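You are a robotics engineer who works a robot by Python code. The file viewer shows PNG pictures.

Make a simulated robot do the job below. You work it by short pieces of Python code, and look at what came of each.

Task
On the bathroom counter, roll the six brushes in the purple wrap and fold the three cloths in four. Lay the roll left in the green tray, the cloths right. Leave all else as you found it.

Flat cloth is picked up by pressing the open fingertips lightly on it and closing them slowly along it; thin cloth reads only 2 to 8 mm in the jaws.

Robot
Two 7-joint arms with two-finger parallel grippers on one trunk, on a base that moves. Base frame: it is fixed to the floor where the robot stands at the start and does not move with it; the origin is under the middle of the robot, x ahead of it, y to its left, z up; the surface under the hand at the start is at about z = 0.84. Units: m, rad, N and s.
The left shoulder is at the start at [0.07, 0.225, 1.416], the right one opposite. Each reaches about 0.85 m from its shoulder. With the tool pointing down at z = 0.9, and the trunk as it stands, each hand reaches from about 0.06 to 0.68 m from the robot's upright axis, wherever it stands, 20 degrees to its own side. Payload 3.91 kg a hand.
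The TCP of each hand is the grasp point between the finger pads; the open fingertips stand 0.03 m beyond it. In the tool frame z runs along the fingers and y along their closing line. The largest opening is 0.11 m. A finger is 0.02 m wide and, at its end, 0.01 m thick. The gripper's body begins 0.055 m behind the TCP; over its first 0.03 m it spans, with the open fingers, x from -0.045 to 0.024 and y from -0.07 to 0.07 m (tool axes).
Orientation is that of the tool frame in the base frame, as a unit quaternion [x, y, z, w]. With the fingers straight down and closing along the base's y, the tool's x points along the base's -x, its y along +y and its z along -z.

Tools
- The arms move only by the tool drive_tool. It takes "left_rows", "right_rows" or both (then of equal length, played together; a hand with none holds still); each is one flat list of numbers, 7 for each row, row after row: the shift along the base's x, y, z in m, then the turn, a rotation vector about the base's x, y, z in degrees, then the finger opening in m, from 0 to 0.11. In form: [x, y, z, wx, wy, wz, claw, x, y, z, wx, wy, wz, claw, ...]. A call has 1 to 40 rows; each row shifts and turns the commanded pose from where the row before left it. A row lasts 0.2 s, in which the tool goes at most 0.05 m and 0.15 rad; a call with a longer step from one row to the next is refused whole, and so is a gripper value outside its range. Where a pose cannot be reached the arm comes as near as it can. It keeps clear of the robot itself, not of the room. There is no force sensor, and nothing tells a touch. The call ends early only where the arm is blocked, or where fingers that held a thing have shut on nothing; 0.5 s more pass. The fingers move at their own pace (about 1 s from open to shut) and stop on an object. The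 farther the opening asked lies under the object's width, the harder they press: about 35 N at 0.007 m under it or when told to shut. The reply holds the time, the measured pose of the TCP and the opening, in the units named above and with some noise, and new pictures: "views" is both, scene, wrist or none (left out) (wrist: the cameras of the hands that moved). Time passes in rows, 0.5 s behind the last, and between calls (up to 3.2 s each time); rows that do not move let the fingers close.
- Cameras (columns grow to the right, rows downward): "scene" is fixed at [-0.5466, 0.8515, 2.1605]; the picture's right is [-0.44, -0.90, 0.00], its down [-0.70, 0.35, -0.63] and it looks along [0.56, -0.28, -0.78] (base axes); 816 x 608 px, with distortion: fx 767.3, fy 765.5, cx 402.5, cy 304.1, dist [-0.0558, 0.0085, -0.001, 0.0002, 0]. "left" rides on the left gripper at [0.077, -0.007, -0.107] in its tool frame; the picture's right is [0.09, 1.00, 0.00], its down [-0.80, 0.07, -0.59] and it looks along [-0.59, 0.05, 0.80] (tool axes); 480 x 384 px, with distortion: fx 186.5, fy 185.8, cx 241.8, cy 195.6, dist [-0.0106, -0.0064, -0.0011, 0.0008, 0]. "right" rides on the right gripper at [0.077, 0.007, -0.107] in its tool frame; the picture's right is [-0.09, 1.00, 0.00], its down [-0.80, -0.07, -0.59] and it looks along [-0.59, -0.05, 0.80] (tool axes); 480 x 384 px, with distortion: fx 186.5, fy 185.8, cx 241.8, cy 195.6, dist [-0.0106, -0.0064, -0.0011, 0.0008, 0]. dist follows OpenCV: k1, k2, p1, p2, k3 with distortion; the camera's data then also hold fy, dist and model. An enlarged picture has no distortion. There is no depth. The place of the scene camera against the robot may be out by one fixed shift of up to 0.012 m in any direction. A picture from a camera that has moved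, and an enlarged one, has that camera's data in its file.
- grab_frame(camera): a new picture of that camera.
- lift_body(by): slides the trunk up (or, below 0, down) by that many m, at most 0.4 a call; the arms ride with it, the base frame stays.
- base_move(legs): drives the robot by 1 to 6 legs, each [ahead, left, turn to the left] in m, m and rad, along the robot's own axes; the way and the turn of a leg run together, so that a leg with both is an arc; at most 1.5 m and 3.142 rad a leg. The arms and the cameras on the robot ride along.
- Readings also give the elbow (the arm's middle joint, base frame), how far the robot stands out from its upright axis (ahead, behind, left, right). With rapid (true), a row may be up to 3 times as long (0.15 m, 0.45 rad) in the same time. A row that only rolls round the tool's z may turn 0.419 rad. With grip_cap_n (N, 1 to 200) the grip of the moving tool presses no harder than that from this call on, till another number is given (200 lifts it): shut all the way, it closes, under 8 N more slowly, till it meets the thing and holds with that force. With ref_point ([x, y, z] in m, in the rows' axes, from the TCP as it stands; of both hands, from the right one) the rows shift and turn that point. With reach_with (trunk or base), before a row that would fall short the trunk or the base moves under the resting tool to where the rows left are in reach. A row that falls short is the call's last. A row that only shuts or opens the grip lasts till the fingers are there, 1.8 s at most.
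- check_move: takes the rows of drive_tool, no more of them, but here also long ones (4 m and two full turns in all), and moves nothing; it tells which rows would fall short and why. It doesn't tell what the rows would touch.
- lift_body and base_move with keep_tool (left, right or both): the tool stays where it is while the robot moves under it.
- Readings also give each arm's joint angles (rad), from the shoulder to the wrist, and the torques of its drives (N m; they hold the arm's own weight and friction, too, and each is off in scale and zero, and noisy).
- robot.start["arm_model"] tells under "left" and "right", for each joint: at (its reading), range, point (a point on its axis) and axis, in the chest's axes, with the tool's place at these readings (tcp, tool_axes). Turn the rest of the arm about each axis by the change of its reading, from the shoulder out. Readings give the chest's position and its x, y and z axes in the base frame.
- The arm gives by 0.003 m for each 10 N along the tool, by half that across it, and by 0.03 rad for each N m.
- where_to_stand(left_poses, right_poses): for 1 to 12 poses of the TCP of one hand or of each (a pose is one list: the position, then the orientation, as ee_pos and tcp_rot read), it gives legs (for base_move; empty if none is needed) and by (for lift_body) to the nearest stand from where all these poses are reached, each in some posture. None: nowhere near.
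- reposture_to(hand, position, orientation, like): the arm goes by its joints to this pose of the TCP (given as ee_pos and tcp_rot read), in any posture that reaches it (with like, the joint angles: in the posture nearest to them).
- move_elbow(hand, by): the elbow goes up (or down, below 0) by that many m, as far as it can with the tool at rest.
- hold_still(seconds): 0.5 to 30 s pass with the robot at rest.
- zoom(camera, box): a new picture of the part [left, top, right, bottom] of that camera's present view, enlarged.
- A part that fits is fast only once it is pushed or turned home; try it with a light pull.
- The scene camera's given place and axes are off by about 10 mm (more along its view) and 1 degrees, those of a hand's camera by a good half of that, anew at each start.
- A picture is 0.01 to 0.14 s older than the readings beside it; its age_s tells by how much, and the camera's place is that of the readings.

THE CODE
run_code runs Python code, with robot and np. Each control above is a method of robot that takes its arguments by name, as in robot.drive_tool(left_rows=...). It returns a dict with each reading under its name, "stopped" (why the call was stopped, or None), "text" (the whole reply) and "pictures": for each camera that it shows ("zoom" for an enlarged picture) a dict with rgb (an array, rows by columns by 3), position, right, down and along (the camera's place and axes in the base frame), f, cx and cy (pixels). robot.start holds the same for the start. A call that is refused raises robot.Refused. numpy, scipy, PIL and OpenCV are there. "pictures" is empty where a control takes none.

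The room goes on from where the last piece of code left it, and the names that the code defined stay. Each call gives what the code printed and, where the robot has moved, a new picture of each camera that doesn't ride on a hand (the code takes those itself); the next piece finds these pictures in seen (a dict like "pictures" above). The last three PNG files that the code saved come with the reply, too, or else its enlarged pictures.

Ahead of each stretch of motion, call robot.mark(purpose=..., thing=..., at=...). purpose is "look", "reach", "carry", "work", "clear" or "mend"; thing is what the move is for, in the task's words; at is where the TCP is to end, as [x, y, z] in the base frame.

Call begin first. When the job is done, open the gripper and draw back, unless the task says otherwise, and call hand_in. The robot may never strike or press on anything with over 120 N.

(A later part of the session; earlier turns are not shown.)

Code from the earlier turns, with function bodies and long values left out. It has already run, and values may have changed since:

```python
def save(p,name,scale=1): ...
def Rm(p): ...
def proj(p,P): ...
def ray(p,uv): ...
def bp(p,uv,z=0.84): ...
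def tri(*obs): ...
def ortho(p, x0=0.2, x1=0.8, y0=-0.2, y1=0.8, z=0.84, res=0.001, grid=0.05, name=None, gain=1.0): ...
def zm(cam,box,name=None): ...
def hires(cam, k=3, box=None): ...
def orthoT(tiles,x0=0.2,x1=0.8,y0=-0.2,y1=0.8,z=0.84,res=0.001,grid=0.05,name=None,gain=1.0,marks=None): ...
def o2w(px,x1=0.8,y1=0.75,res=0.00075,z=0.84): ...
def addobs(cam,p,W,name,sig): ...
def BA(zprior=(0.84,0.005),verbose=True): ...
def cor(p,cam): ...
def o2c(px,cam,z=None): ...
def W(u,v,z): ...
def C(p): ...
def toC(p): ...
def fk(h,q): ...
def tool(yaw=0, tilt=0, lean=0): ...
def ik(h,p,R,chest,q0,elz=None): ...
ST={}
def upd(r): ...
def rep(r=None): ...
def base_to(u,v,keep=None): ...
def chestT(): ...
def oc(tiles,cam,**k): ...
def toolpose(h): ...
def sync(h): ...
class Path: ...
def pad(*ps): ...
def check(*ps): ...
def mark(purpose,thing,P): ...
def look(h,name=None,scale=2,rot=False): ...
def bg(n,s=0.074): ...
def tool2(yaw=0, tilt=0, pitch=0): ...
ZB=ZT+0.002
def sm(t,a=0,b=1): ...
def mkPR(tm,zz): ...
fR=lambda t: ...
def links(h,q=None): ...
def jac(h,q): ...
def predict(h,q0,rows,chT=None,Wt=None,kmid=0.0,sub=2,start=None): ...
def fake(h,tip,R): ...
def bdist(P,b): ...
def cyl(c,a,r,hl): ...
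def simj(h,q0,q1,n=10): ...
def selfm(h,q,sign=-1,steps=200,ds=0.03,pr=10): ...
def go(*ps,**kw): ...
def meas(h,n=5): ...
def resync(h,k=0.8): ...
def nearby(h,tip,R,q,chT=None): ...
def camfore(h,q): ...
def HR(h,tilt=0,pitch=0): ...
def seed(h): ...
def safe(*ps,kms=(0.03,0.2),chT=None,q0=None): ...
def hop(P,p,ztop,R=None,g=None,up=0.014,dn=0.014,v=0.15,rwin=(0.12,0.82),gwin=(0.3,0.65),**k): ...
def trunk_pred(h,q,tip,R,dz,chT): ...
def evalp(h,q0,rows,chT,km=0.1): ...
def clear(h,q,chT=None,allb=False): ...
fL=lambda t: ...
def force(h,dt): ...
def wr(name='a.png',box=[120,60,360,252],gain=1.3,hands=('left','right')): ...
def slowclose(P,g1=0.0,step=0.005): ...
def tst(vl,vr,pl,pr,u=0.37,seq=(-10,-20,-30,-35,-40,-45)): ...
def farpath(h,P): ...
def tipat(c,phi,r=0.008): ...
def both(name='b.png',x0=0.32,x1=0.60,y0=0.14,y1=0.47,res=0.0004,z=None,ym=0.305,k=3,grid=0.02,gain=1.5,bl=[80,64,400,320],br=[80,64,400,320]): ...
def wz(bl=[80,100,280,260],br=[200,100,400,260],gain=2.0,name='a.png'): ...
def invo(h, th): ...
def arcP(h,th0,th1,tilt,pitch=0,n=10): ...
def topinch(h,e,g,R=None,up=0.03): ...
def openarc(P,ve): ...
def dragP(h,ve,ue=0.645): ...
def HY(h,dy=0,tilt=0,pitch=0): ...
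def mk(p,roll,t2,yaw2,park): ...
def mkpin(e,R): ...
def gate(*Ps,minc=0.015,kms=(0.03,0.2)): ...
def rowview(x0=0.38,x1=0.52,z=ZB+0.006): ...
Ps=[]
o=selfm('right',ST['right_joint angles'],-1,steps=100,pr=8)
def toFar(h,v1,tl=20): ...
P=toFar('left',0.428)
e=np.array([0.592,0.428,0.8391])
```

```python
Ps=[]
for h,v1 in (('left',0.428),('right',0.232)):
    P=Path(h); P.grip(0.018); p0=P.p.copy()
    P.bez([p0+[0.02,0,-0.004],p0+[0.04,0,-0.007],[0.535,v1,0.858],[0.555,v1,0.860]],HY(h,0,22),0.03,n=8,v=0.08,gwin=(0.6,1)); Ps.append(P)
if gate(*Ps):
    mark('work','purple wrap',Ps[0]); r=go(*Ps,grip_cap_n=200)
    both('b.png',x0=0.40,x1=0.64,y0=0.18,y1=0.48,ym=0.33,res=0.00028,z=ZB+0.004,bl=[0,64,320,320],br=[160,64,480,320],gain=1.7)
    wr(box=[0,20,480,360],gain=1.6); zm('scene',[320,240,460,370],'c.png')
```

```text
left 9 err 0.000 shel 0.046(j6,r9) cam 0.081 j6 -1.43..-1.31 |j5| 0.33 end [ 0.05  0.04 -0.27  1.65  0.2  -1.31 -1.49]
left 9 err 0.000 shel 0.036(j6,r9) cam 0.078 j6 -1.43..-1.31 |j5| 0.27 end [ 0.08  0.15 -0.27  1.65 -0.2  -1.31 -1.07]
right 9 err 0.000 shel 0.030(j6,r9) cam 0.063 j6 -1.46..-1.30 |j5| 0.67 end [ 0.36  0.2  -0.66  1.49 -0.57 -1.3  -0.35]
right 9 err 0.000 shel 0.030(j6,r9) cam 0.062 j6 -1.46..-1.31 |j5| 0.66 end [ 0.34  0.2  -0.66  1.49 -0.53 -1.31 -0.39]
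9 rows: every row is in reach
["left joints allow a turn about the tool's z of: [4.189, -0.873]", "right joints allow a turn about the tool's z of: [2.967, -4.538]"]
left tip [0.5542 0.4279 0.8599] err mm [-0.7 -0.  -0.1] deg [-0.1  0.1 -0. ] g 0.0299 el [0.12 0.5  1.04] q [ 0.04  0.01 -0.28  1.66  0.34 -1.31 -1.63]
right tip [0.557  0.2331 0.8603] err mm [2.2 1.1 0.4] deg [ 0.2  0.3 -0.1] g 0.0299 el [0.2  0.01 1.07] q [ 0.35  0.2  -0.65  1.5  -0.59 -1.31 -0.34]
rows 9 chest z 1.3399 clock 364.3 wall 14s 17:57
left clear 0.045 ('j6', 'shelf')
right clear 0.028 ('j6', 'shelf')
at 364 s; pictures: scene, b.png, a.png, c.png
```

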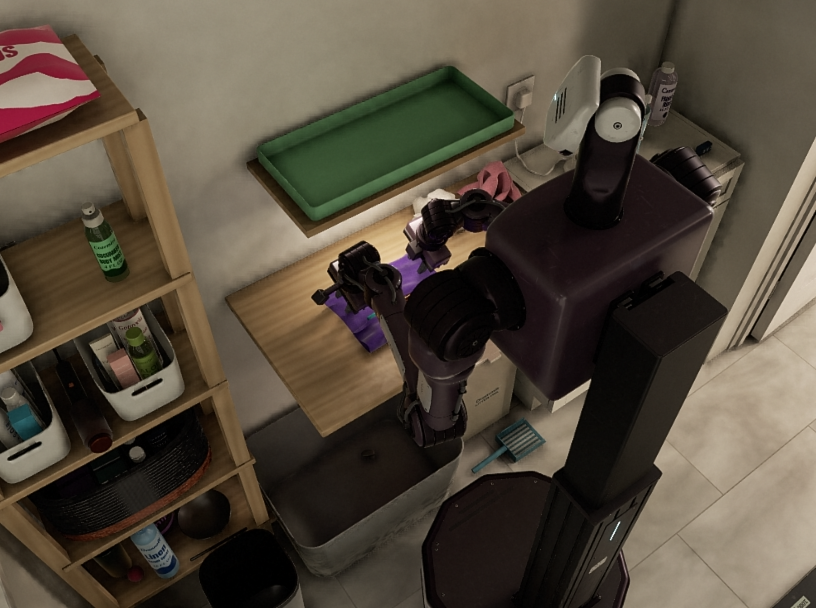

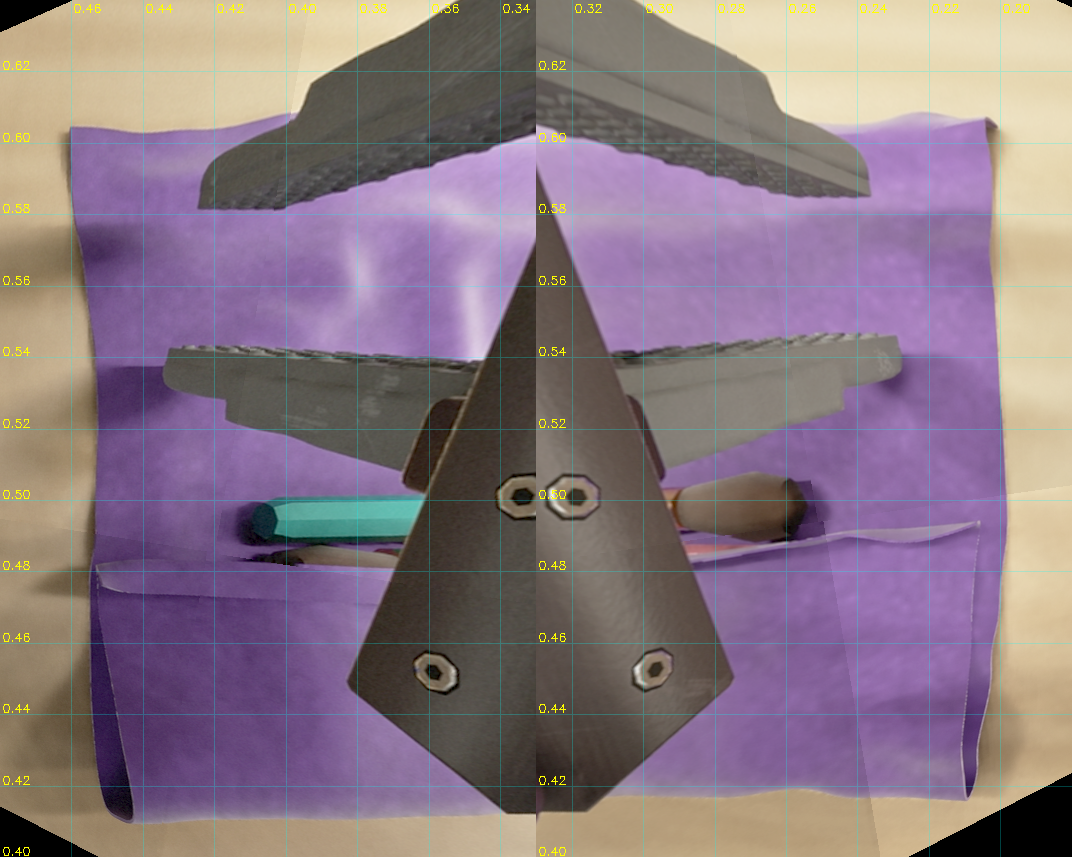

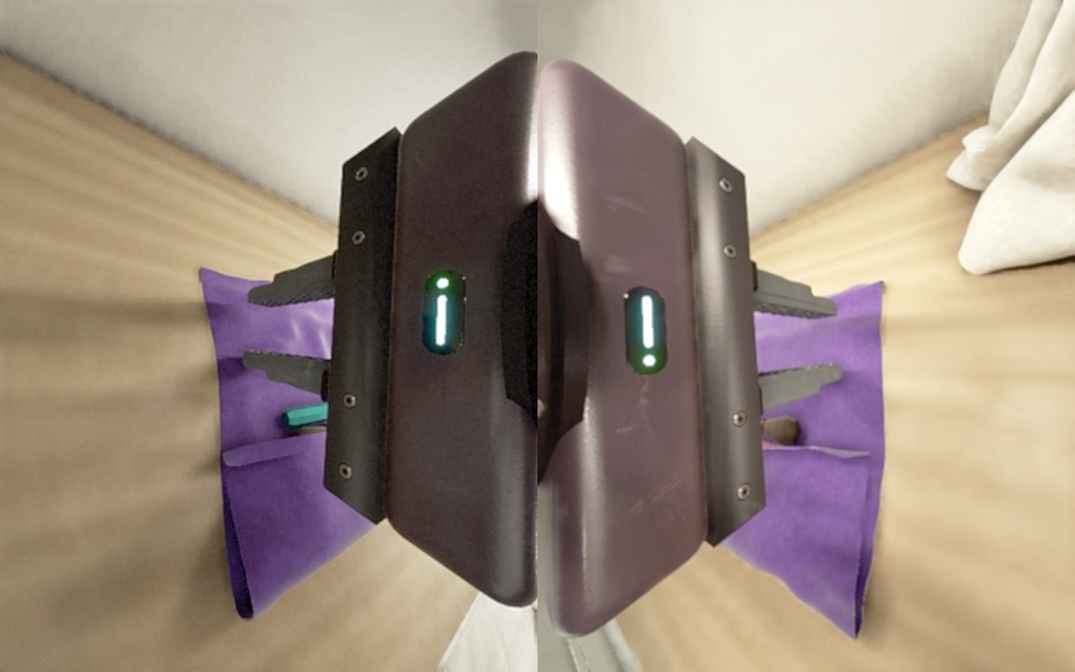

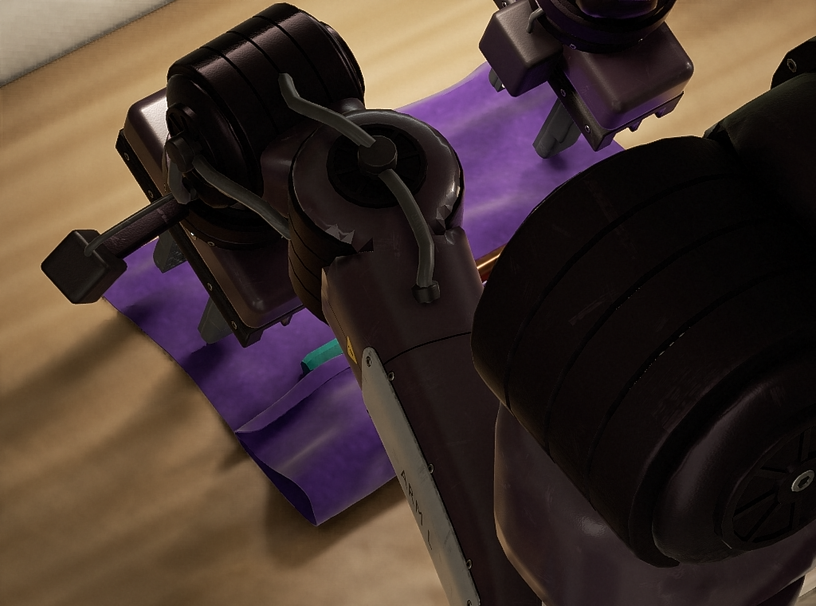

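```python
Ps=[]
for h,e in (('left',[0.599,0.428,0.8391]),('right',[0.600,0.232,0.8391])):
    P=Path(h); e=np.array(e); P.bez([[0.585,e[1],0.857],e+[0,0,0.014],e+[0,0,0.007]],HY(h,0,0),0.027,n=6,v=0.1,rwin=(0.3,1)); P.line(e,n=2); Ps.append(P)
if gate(*Ps):
    mark('reach','purple wrap',Ps[0]); r=go(*Ps)
    r=go(*[Path(h).grip(0.0) for h in ('left','right')],grip_cap_n=20)
    wr(box=[160,90,320,218],gain=1.6)
```

```text
left 8 err 0.000 shel 0.034(j5,r5) cam 0.081 j6 -1.58..-1.29 |j5| 0.31 end [ 0.47 -0.08 -0.14  1.09  0.17 -1.56 -1.57]
left 8 err 0.000 shel 0.034(j5,r5) cam 0.074 j6 -1.58..-1.30 |j5| 0.24 end [ 0.47 -0.05 -0.1   1.09 -0.2  -1.56 -1.25]
right 8 err 0.000 shel 0.015(j5,r3) cam 0.063 j6 -1.46..-1.27 |j5| 0.74 end [ 0.68 -0.11 -0.29  0.79 -0.72 -1.43 -0.57]
right 8 err 0.000 shel 0.015(j5,r3) cam 0.063 j6 -1.46..-1.27 |j5| 0.74 end [ 0.67 -0.12 -0.29  0.8  -0.69 -1.44 -0.6 ]
8 rows: every row is in reach
GATE CLOSED
at 364 s; pictures: scene
```

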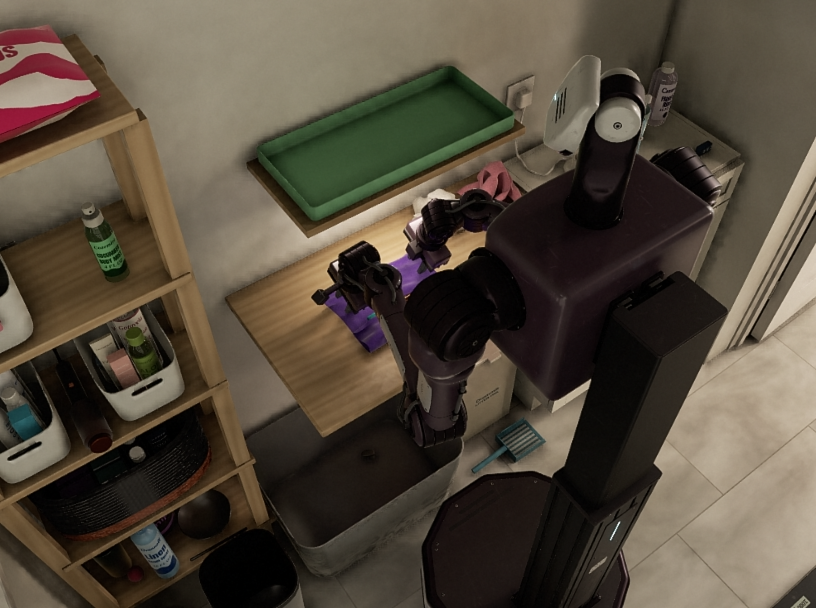

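```python
o=selfm('right',ST['right_joint angles'],-1,steps=100,pr=8)
robot.mark(purpose='reach',thing='purple wrap',at=[float(x) for x in ST['right_ee_pos']])
r=upd(robot.move_elbow(hand='right',by=-0.016)); print(r['stopped']); rep(); print(resync('right',0.0))
Ps=[]
for h,e in (('left',[0.599,0.428,0.8391]),('right',[0.600,0.232,0.8391])):
    P=Path(h); e=np.array(e); P.bez([[0.585,e[1],0.856],e+[0,0,0.013],e+[0,0,0.007]],HY(h,0,0),0.027,n=6,v=0.1,rwin=(0.3,1)); P.line(e,n=2); Ps.append(P)
if gate(*Ps):
    mark('reach','purple wrap',Ps[0]); r=go(*Ps)
    r=go(*[Path(h).grip(0.0) for h in ('left','right')],grip_cap_n=20)
    wr(box=[160,90,320,218],gain=1.6)
```

```text
0 [ 0.34  0.2  -0.64  1.5  -0.57 -1.31 -0.37] el [0.203 0.005 1.066] 0.028 ('j6', 'shelf')
8 [ 0.3   0.17 -0.62  1.52 -0.41 -1.33 -0.54] el [0.191 0.013 1.06 ] 0.029 ('j6', 'shelf')
16 [ 0.26  0.15 -0.61  1.53 -0.25 -1.34 -0.71] el [0.182 0.02  1.056] 0.031 ('j6', 'shelf')
24 [ 0.24  0.12 -0.6   1.54 -0.09 -1.35 -0.88] el [0.174 0.029 1.052] 0.033 ('j6', 'shelf')
32 [ 0.21  0.09 -0.6   1.54  0.08 -1.35 -1.05] el [0.168 0.038 1.05 ] 0.034 ('j6', 'shelf')
40 [ 0.2   0.05 -0.6   1.53  0.25 -1.34 -1.22] el [0.164 0.048 1.048] 0.037 ('j6', 'shelf')
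48 [ 0.19  0.01 -0.59  1.52  0.41 -1.33 -1.39] el [0.16  0.061 1.048] 0.042 ('j6', 'shelf')
52 [ 0.18 -0.01 -0.58  1.51  0.49 -1.32 -1.47] el [0.159 0.068 1.048] 0.044 ('j6', 'shelf')
None
left p [0.5431 0.4278 0.8868] z [ 0.373 -0.002 -0.928] y [ 0.93 -0.    0.37] g 0.0299 el [0.12  0.504 1.041] q [ 0.04  0.01 -0.28  1.66  0.34 -1.31 -1.63]
right p [0.5451 0.2333 0.8872] z [ 0.373 -0.002 -0.928] y [-0.93  0.   -0.37] g 0.0299 el [0.185 0.019 1.058] q [ 0.28  0.16 -0.62  1.53 -0.3  -1.34 -0.65]
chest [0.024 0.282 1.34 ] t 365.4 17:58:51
[ 1.3  1.3 -0.6]
left 8 err 0.000 shel 0.034(j5,r5) cam 0.081 j6 -1.58..-1.29 |j5| 0.31 end [ 0.47 -0.08 -0.14  1.09  0.16 -1.56 -1.56]
left 8 err 0.000 shel 0.034(j5,r5) cam 0.074 j6 -1.58..-1.30 |j5| 0.24 end [ 0.47 -0.05 -0.1   1.09 -0.2  -1.56 -1.25]
right 8 err 0.000 shel 0.023(fore,r6) cam 0.064 j6 -1.51..-1.30 |j5| 0.45 end [ 0.61 -0.14 -0.27  0.87 -0.45 -1.48 -0.83]
right 8 err 0.000 shel 0.022(fore,r6) cam 0.063 j6 -1.50..-1.30 |j5| 0.52 end [ 0.62 -0.14 -0.27  0.85 -0.51 -1.48 -0.77]
8 rows: every row is in reach
["left joints allow a turn about the tool's z of: [4.014, -1.745]", "right joints allow a turn about the tool's z of: [1.047, -4.189]"]
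left tip [0.5982 0.4279 0.8412] err mm [-0.9 -0.1  2.1] deg [-0.  -0.2 -0.2] g 0.0271 el [0.24 0.48 1.08] q [ 0.45 -0.08 -0.17  1.12  0.24 -1.57 -1.62]
right tip [0.6011 0.2337 0.8413] err mm [1.  1.7 2.2] deg [ 0.1 -0.1  0.1] g 0.0271 el [0.27 0.1  1.11] q [ 0.6  -0.14 -0.26  0.9  -0.45 -1.5  -0.83]
rows 8 chest z 1.3401 clock 367.3 wall 6s 17:58
left clear 0.037 ('fore', 'shelf')
right clear 0.026 ('fore', 'shelf')
["left joints allow a turn about the tool's z of: [4.014, -1.745]", "right joints allow a turn about the tool's z of: [1.047, -4.189]"]
left tip [0.5985 0.4276 0.8412] err mm [-0.7 -0.5  2.1] deg [ 0.2 -0.3 -0.1] g 0.002 el [0.24 0.48 1.08] q [ 0.46 -0.08 -0.18  1.12  0.24 -1.57 -1.62]
right tip [0.6016 0.2337 0.8413] err mm [1.6 1.5 2.2] deg [ 0.4 -0.1  0.1] g 0.002 el [0.27 0.1  1.11] q [ 0.6  -0.14 -0.26  0.9  -0.45 -1.5  -0.84]
rows 1 chest z 1.3399 clock 369.4 wall 12s 17:59
left clear 0.037 ('fore', 'shelf')
right clear 0.026 ('fore', 'shelf')
at 369 s; pictures: scene, a.png
```

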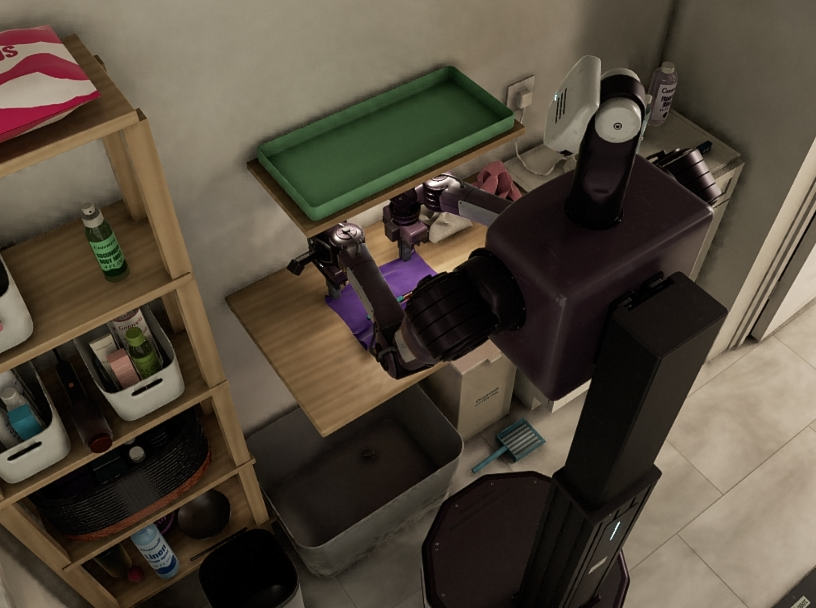

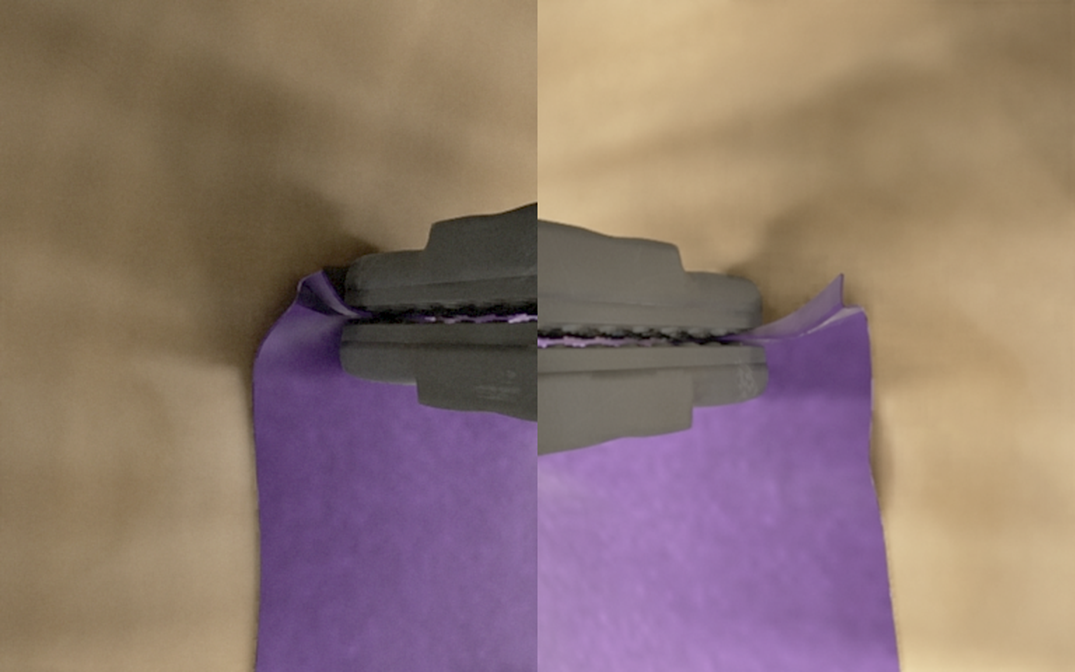

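```python
Ps=[]
for h,v1 in (('left',0.432),('right',0.229)):
    P=Path(h); p0=P.p.copy()
    def f(t,p0=p0,v1=v1):
        a=np.radians(88*t); R_=0.0965-0.002*t
        return np.array([0.503+R_*np.cos(a)+(p0[0]-0.5995)*(1-t),p0[1]+(v1-p0[1])*t,0.8395+0.005*t+R_*np.sin(a)])
    P.curve(f,v=0.08,n=14,fR=lambda t,h=h:HY(h,0,46*sm(t,-0.12,0.55)*min(1,t/0.06) if False else 46*min(1,t/0.5)**0.9)); Ps.append(P)
if gate(*Ps):
    mark('work','purple wrap',Ps[0]); r=go(*Ps)
    both('b.png',x0=0.38,x1=0.56,y0=0.18,y1=0.48,ym=0.33,res=0.00028,z=ZB+0.008,bl=[0,64,320,320],br=[160,64,480,320],gain=1.8)
    wz(bl=[60,90,260,250],br=[220,90,420,250],gain=2.0)
```

```text
left 14 err 0.000 shel 0.030(j5,r3) cam 0.081 j6 -1.54..-0.91 |j5| 0.49 end [-0.26  0.33 -0.48  2.09  0.49 -0.97 -1.46]
left 14 err 0.000 shel 0.026(j6,r5) cam 0.080 j6 -1.54..-0.97 |j5| 0.33 end [ 0.1   0.81 -0.88  2.1   0.33 -1.07 -0.75]
right 14 err 0.000 shel 0.016(j5,r4) cam 0.066 j6 -1.47..-1.16 |j5| 0.45 end [ 0.66  0.63 -1.51  1.97  0.41 -1.3  -0.45]
right 14 err 0.000 shel 0.015(j5,r4) cam 0.066 j6 -1.47..-1.16 |j5| 0.46 end [ 0.72  0.65 -1.53  1.97  0.26 -1.31 -0.28]
14 rows: every row is in reach
GATE CLOSED
at 369 s; pictures: scene
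```

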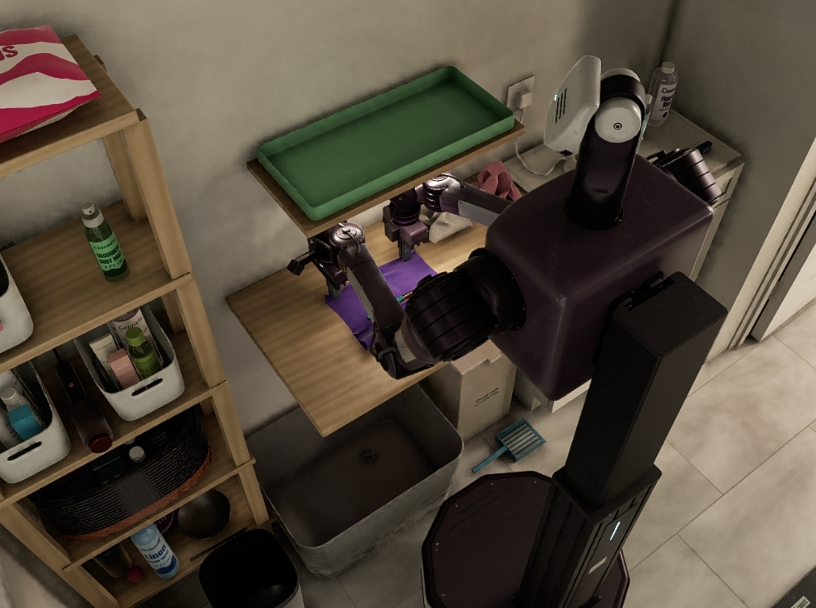

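```python
Ps=[]
for h,v1 in (('left',0.432),('right',0.229)):
    P=Path(h); p0=P.p.copy()
    def f(t,p0=p0,v1=v1):
        s=0.35*t+0.65*t*t; a=np.radians(88*s); R_=0.0965-0.002*s
        return np.array([0.503+R_*np.cos(a)+(p0[0]-0.5995)*(1-s),p0[1]+(v1-p0[1])*s,0.8405+0.004*s+R_*np.sin(a)])
    P.curve(f,v=0.08,n=14,fR=lambda t,h=h:HY(h,0,46*(1-(1-min(1,t/0.6))**2))); Ps.append(P)
if gate(*Ps):
    mark('work','purple wrap',Ps[0]); r=go(*Ps)
    both('b.png',x0=0.38,x1=0.56,y0=0.18,y1=0.48,ym=0.33,res=0.00028,z=ZB+0.008,bl=[0,64,320,320],br=[160,64,480,320],gain=1.8)
    wz(bl=[60,90,260,250],br=[220,90,420,250],gain=2.0)
```

```text
left 14 err 0.000 shel 0.039(j5,r1) coun 0.055(body,r6) cam 0.081 j6 -1.53..-0.87 |j5| 0.49 end [-0.27  0.31 -0.47  2.09  0.49 -0.96 -1.49]
left 14 err 0.000 shel 0.039(j5,r1) coun 0.055(body,r6) cam 0.080 j6 -1.53..-0.92 |j5| 0.33 end [ 0.09  0.81 -0.88  2.1   0.33 -1.07 -0.75]
right 14 err 0.000 shel 0.029(j5,r3) coun 0.055(body,r6) cam 0.066 j6 -1.46..-1.09 |j5| 0.48 end [ 0.63  0.62 -1.49  1.96  0.48 -1.3  -0.53]
right 14 err 0.000 shel 0.028(j5,r3) coun 0.055(body,r6) cam 0.066 j6 -1.46..-1.09 |j5| 0.45 end [ 0.7   0.64 -1.53  1.97  0.3  -1.31 -0.33]
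14 rows: every row is in reach
["left joints allow a turn about the tool's z of: [4.363, -0.524]", "right joints allow a turn about the tool's z of: [3.316, -5.061]"]
left tip [0.5051 0.4297 0.9395] err mm [-1.3 -2.   0.5] deg [-0.3 -0.2 -0.4] g 0.002 el [0.01 0.53 1.05] q [-0.34  0.12 -0.38  2.1   0.49 -0.91 -1.7 ]
right tip [0.5067 0.2309 0.9392] err mm [0.5 1.5 0.3] deg [0.6 0.1 0.5] g 0.002 el [ 0.23 -0.1   1.12] q [ 0.57  0.61 -1.44  1.97  0.57 -1.27 -0.66]
rows 14 chest z 1.3403 clock 372.6 wall 22s 18:00
left clear 0.077 ('body', 'shelf')
right clear 0.075 ('body', 'shelf')
at 373 s; pictures: scene, b.png, a.png
```

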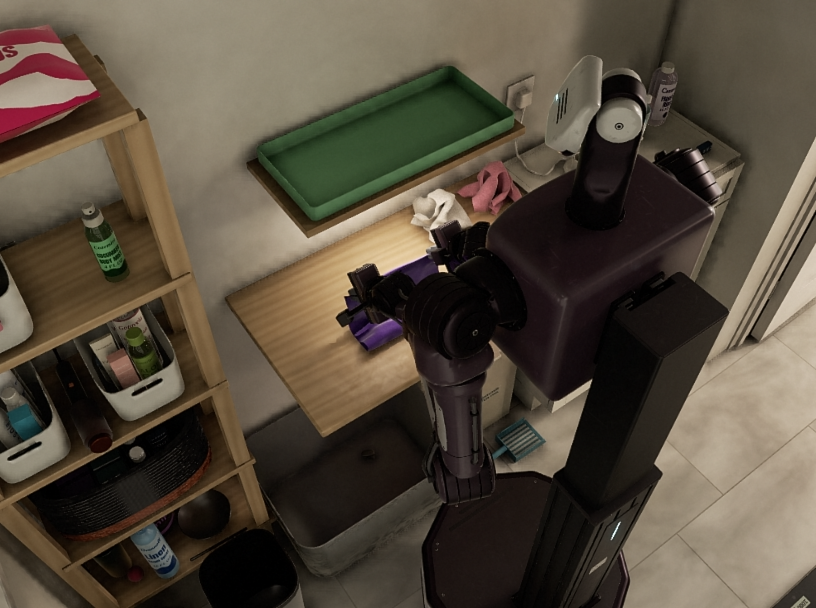

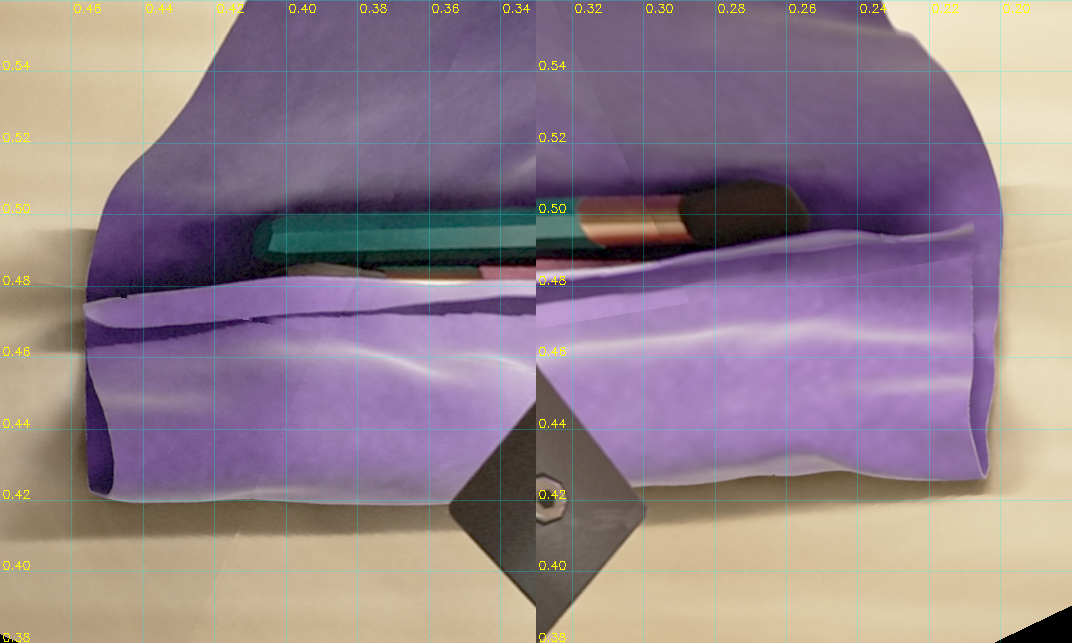

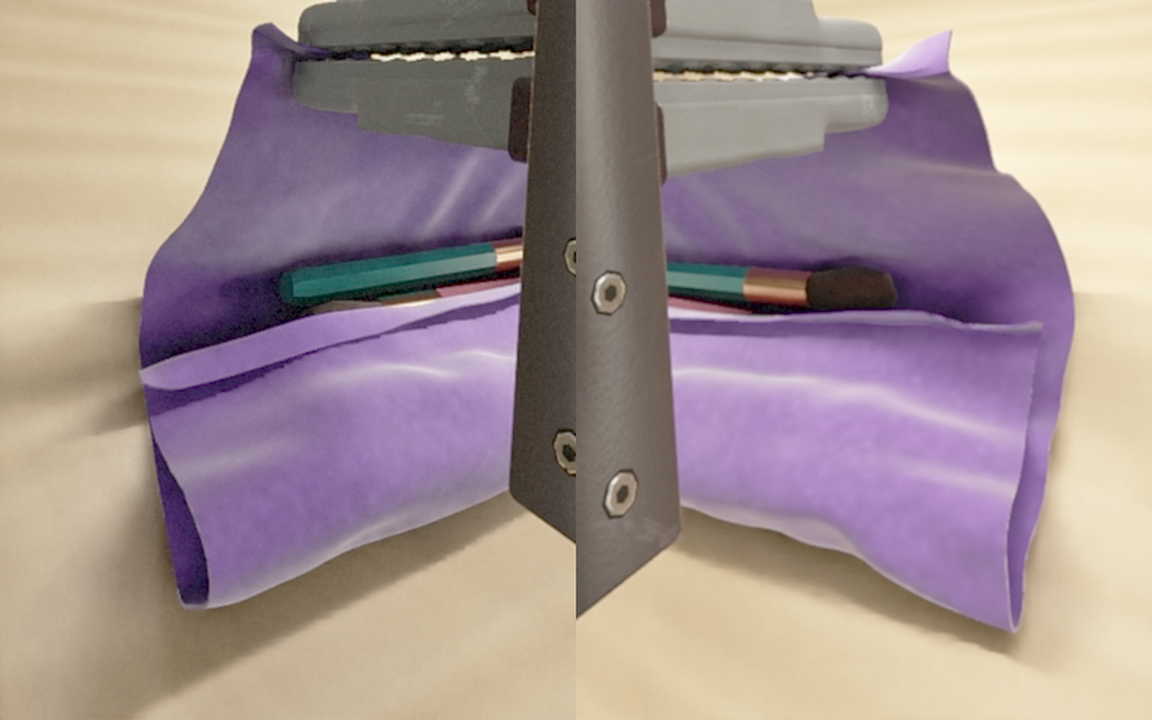

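```python
Ps=[Path(h).by([-0.012,0,0.021],n=6,v=0.03) for h in ('left','right')]
if gate(*Ps):
    mark('work','purple wrap',Ps[0]); r=go(*Ps)
    both('b.png',x0=0.38,x1=0.56,y0=0.18,y1=0.48,ym=0.33,res=0.00028,z=ZB+0.008,bl=[0,64,320,320],br=[160,64,480,320],gain=1.8)
    wz(bl=[60,90,260,250],br=[220,90,420,250],gain=2.0)
```

```text
left 6 err 0.000  cam 0.081 j6 -0.98..-0.92 |j5| 0.57 end [-0.32  0.23 -0.44  2.17  0.57 -0.98 -1.66]
left 6 err 0.000  cam 0.081 j6 -1.07..-0.94 |j5| 0.52 end [-0.15  0.59 -0.64  2.17  0.5  -1.07 -1.2 ]
right 6 err 0.000  cam 0.069 j6 -1.36..-1.29 |j5| 0.59 end [ 0.66  0.63 -1.53  2.03  0.58 -1.36 -0.62]
right 6 err 0.000  cam 0.067 j6 -1.37..-1.30 |j5| 0.55 end [ 0.7   0.66 -1.53  2.04  0.37 -1.37 -0.41]
6 rows: every row is in reach
["left joints allow a turn about the tool's z of: [4.363, -0.524]", "right joints allow a turn about the tool's z of: [3.84, -5.061]"]
left tip [0.4928 0.4297 0.9602] err mm [-1.5 -2.1  0.2] deg [-0.3 -0.2 -0.4] g 0.002 el [0.   0.54 1.06] q [-0.36  0.15 -0.42  2.18  0.58 -0.96 -1.76]
right tip [0.4951 0.2309 0.9602] err mm [0.8 1.5 0.3] deg [0.6 0.1 0.5] g 0.002 el [ 0.24 -0.11  1.14] q [ 0.63  0.64 -1.51  2.04  0.62 -1.34 -0.66]
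rows 6 chest z 1.3403 clock 374.2 wall 10s 18:00
left clear 0.071 ('body', 'shelf')
right clear 0.068 ('body', 'shelf')
at 374 s; pictures: scene, b.png, a.png
```

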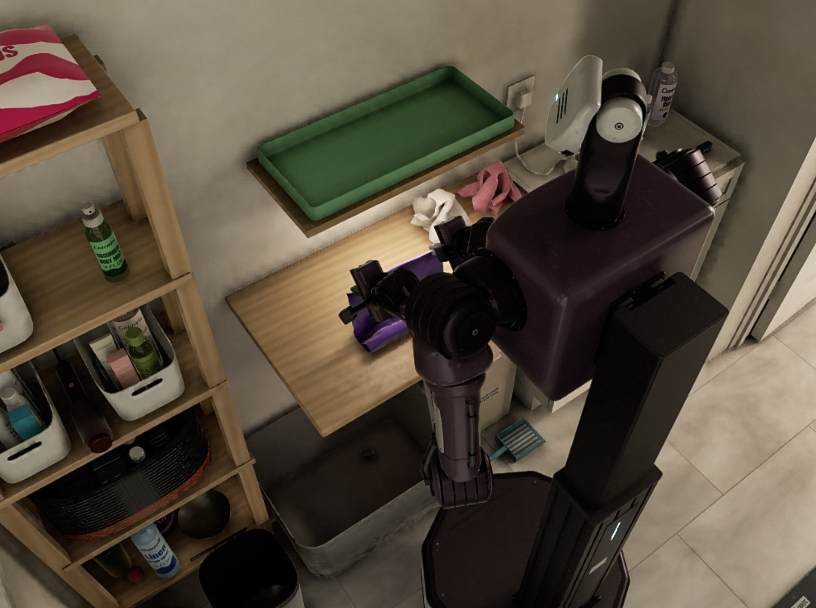

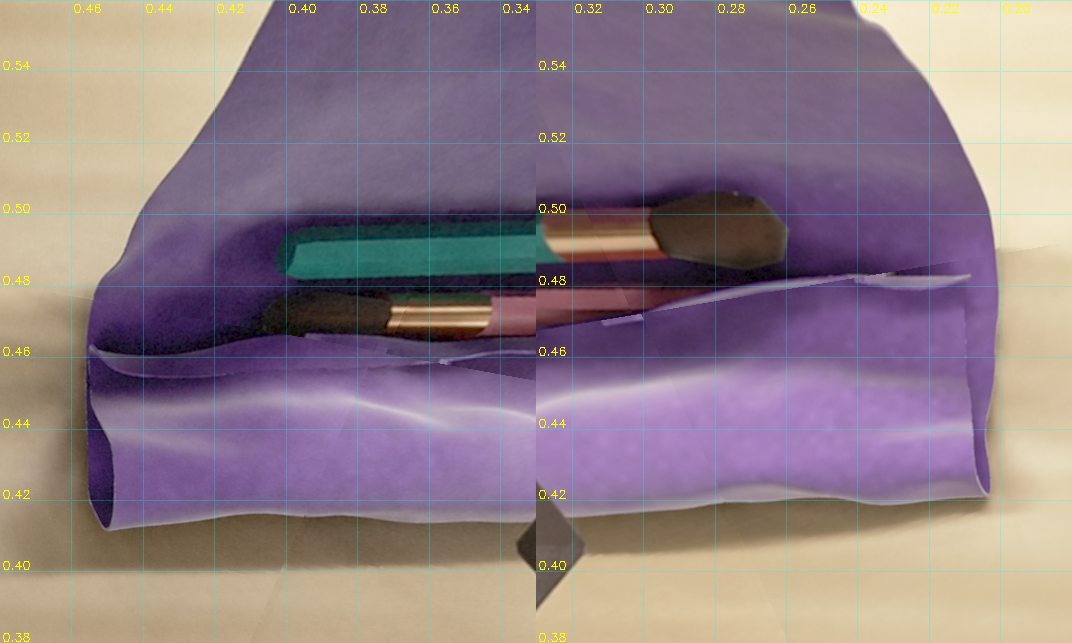

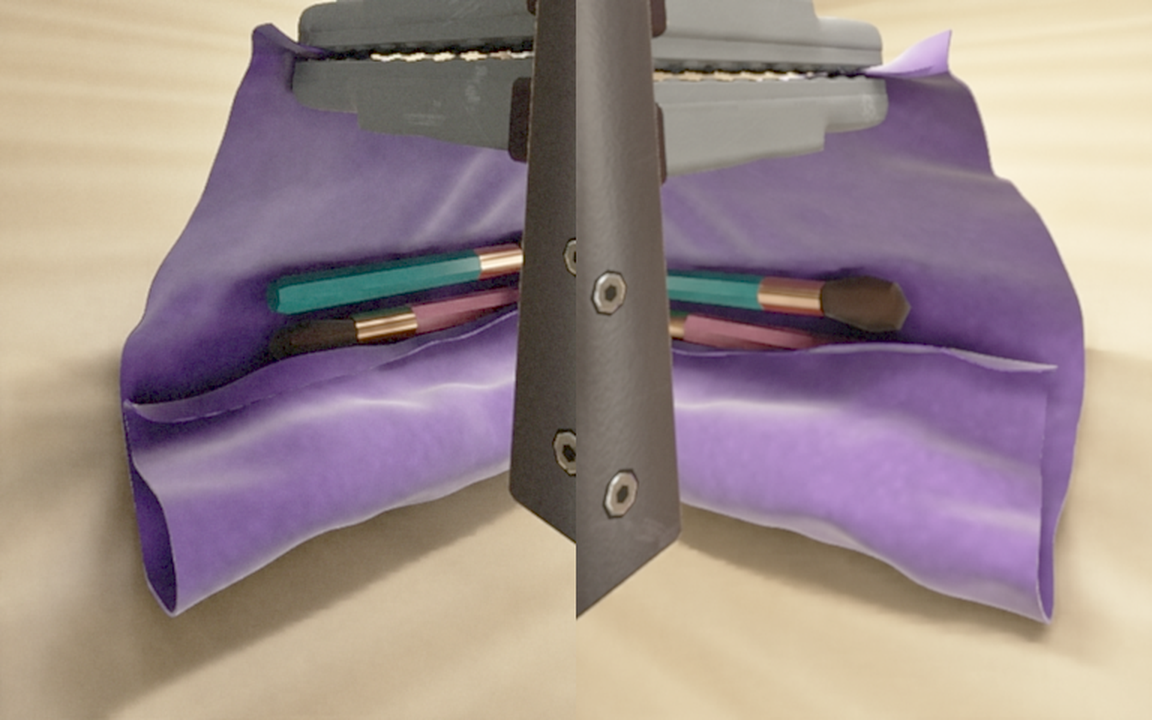

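```python
def invo2(th,c=(0.468,0.861),L0=0.105,r=0.008):
    t=np.radians(th); tp=np.array(c)+r*np.array([np.cos(t),np.sin(t)]); return tp+(L0-r*t)*np.array([-np.sin(t),np.cos(t)])
Ps=[]
for h,du in (('left',-0.001),('right',0.003)):
    P=Path(h); p0=P.p.copy(); d0=p0[[0,2]]-invo2(-10)
    def f(t,p0=p0,d0=d0,du=du):
        x=invo2(-10+108*t)+d0*(1-t)+np.array([du*t,0]); return np.array([x[0],p0[1],x[1]])
    P.curve(f,HY(h,0,24),n=16,v=0.07); Ps.append(P); print(P.p)
if gate(*Ps):
    mark('work','purple wrap',Ps[0]); r=go(*Ps)
    both('b.png',x0=0.34,x1=0.52,y0=0.18,y1=0.48,ym=0.33,res=0.00028,z=ZB+0.014,bl=[80,0,400,256],br=[80,0,400,256],gain=1.6)
    wr(box=[120,40,360,232],gain=1.5)
```

```text
[0.37545868 0.432      0.85621333]
[0.37945868 0.229      0.85621333]
left 16 err 0.000  cam 0.081 j6 -1.16..-0.98 |j5| 0.85 end [-0.5   0.29 -0.46  2.14  0.51 -1.16 -1.53]
left 16 err 0.000  cam 0.075 j6 -1.22..-1.00 |j5| 0.67 end [-0.28  0.71 -0.6   2.15 -0.12 -1.2  -0.56]
right 16 err 0.000  cam 0.061 j6 -1.49..-1.37 |j5| 0.62 end [ 0.12  0.55 -1.15  2.01  0.37 -1.38 -0.72]
right 16 err 0.000  cam 0.061 j6 -1.48..-1.37 |j5| 0.57 end [ 0.17  0.58 -1.11  2.01 -0.1  -1.38 -0.29]
16 rows: every row is in reach
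["left joints allow a turn about the tool's z of: [4.363, -0.524]", "right joints allow a turn about the tool's z of: [2.793, -4.887]"]
left tip [0.374  0.4295 0.857 ] err mm [-1.6 -2.3  0.7] deg [-0.3 -0.4 -0.1] g 0.002 el [-0.05  0.54  1.08] q [-0.54  0.15 -0.44  2.14  0.65 -1.1  -1.79]
right tip [0.3794 0.2306 0.8568] err mm [-0.   1.3  0.6] deg [ 0.5 -0.   0.2] g 0.002 el [ 0.12 -0.08  1.08] q [ 0.09  0.54 -1.15  2.01  0.48 -1.36 -0.84]
rows 16 chest z 1.3401 clock 378.0 wall 31s 18:01
left clear 0.079 ('body', 'counter')
right clear 0.075 ('body', 'counter')
at 378 s; pictures: scene, b.png, a.png
```

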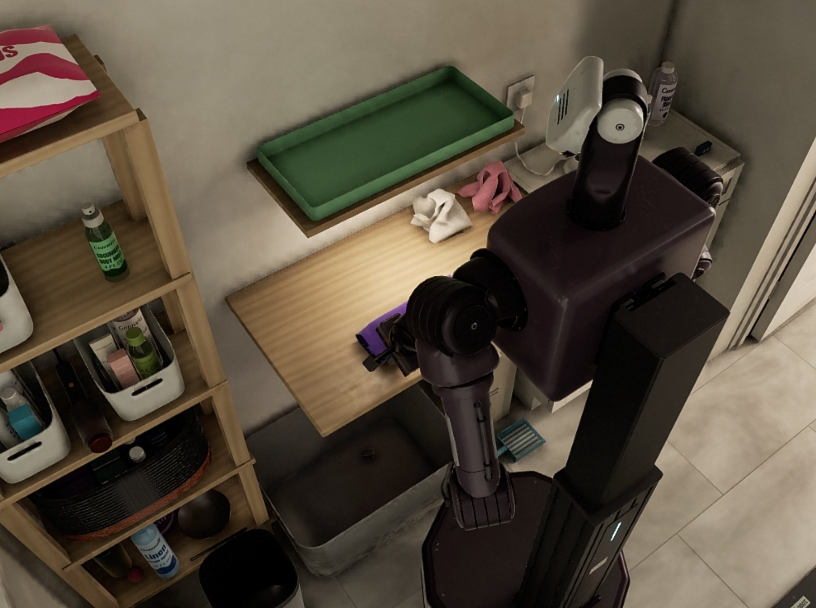

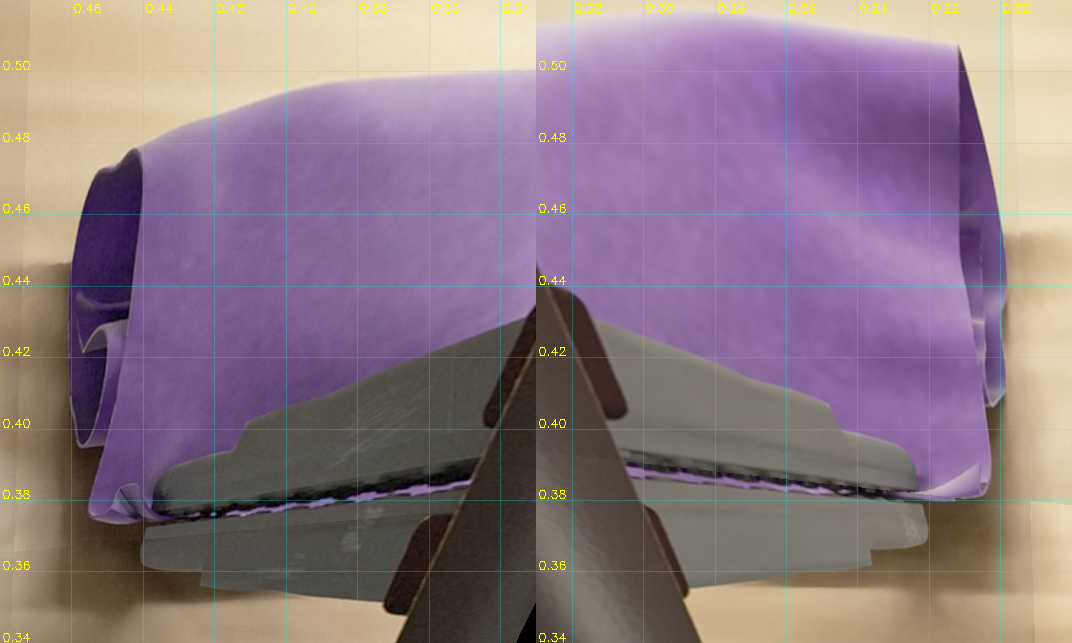

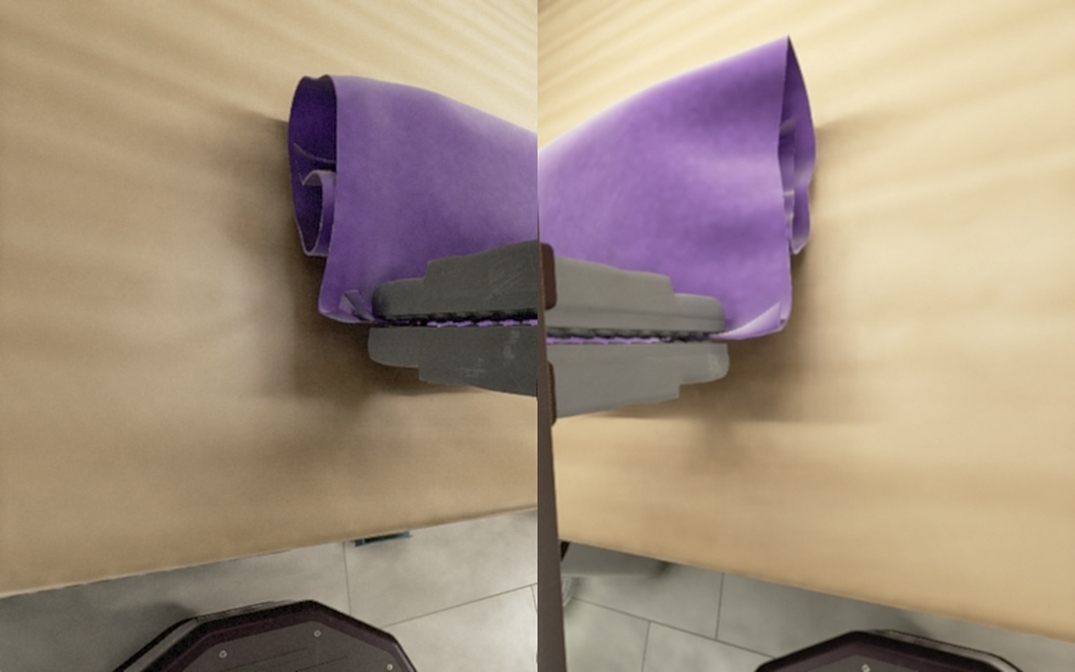

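```python
Ps=[]
for h,v1 in (('left',0.445),('right',0.213)):
    P=Path(h); P.grip(0.016); p0=P.p.copy()
    P.bez([p0+[-0.018,0,-0.004],p0+[-0.03,0,-0.004],p0+[-0.032,0,0.02]],HY(h,0,16),n=5,v=0.1,ease=(True,False))
    P.bez([p0+[-0.03,0,0.045],[0.40,v1,0.905],[0.425,v1,0.895]],HY(h,0,11),0.11,n=6,v=0.12,gwin=(0.1,0.9),ease=(False,True)); Ps.append(P)
if gate(*Ps):
    mark('clear','purple wrap',Ps[0]); r=go(*Ps,grip_cap_n=200)
    both('b.png',x0=0.34,x1=0.52,y0=0.18,y1=0.48,ym=0.33,res=0.00028,z=ZB+0.012,bl=[80,64,400,320],br=[80,64,400,320],gain=1.6)
    wr(box=[150,90,330,234],gain=1.7); zm('scene',[345,295,425,359],'c.png')
```

```text
left 12 err 0.000  cam 0.081 j6 -1.64..-1.12 |j5| 0.74 end [-0.17  0.2  -0.39  2.04  0.59 -1.64 -1.72]
left 12 err 0.000  cam 0.073 j6 -1.62..-1.14 |j5| 0.57 end [-0.24  0.09 -0.2   2.06 -0.04 -1.62 -1.31]
right 12 err 0.000  cam 0.063 j6 -1.66..-1.38 |j5| 0.47 end [-0.02  0.19 -0.64  1.94  0.26 -1.66 -1.17]
right 12 err 0.000  cam 0.057 j6 -1.66..-1.38 |j5| 0.42 end [-0.06  0.15 -0.54  1.95 -0.06 -1.66 -0.96]
12 rows: every row is in reach
["left joints allow a turn about the tool's z of: [2.269, -1.222]", "right joints allow a turn about the tool's z of: [0.873, -2.793]"]
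left tip [0.4239 0.4441 0.8946] err mm [-1.2 -0.8 -0.4] deg [-0.2 -0.2  0. ] g 0.1096 el [0.08 0.58 1.05] q [-0.11  0.27 -0.52  2.03  0.92 -1.66 -1.91]
right tip [0.4258 0.2133 0.8944] err mm [ 0.8  0.2 -0.6] deg [ 0.1 -0.2  0.3] g 0.1098 el [0.1  0.   1.04] q [-0.01  0.22 -0.69  1.95  0.41 -1.66 -1.28]
rows 12 chest z 1.3407 clock 381.5 wall 15s 18:04
left clear 0.072 ('j6', 'shelf')
right clear 0.071 ('j6', 'shelf')
at 381 s; pictures: scene, b.png, a.png, c.png
```

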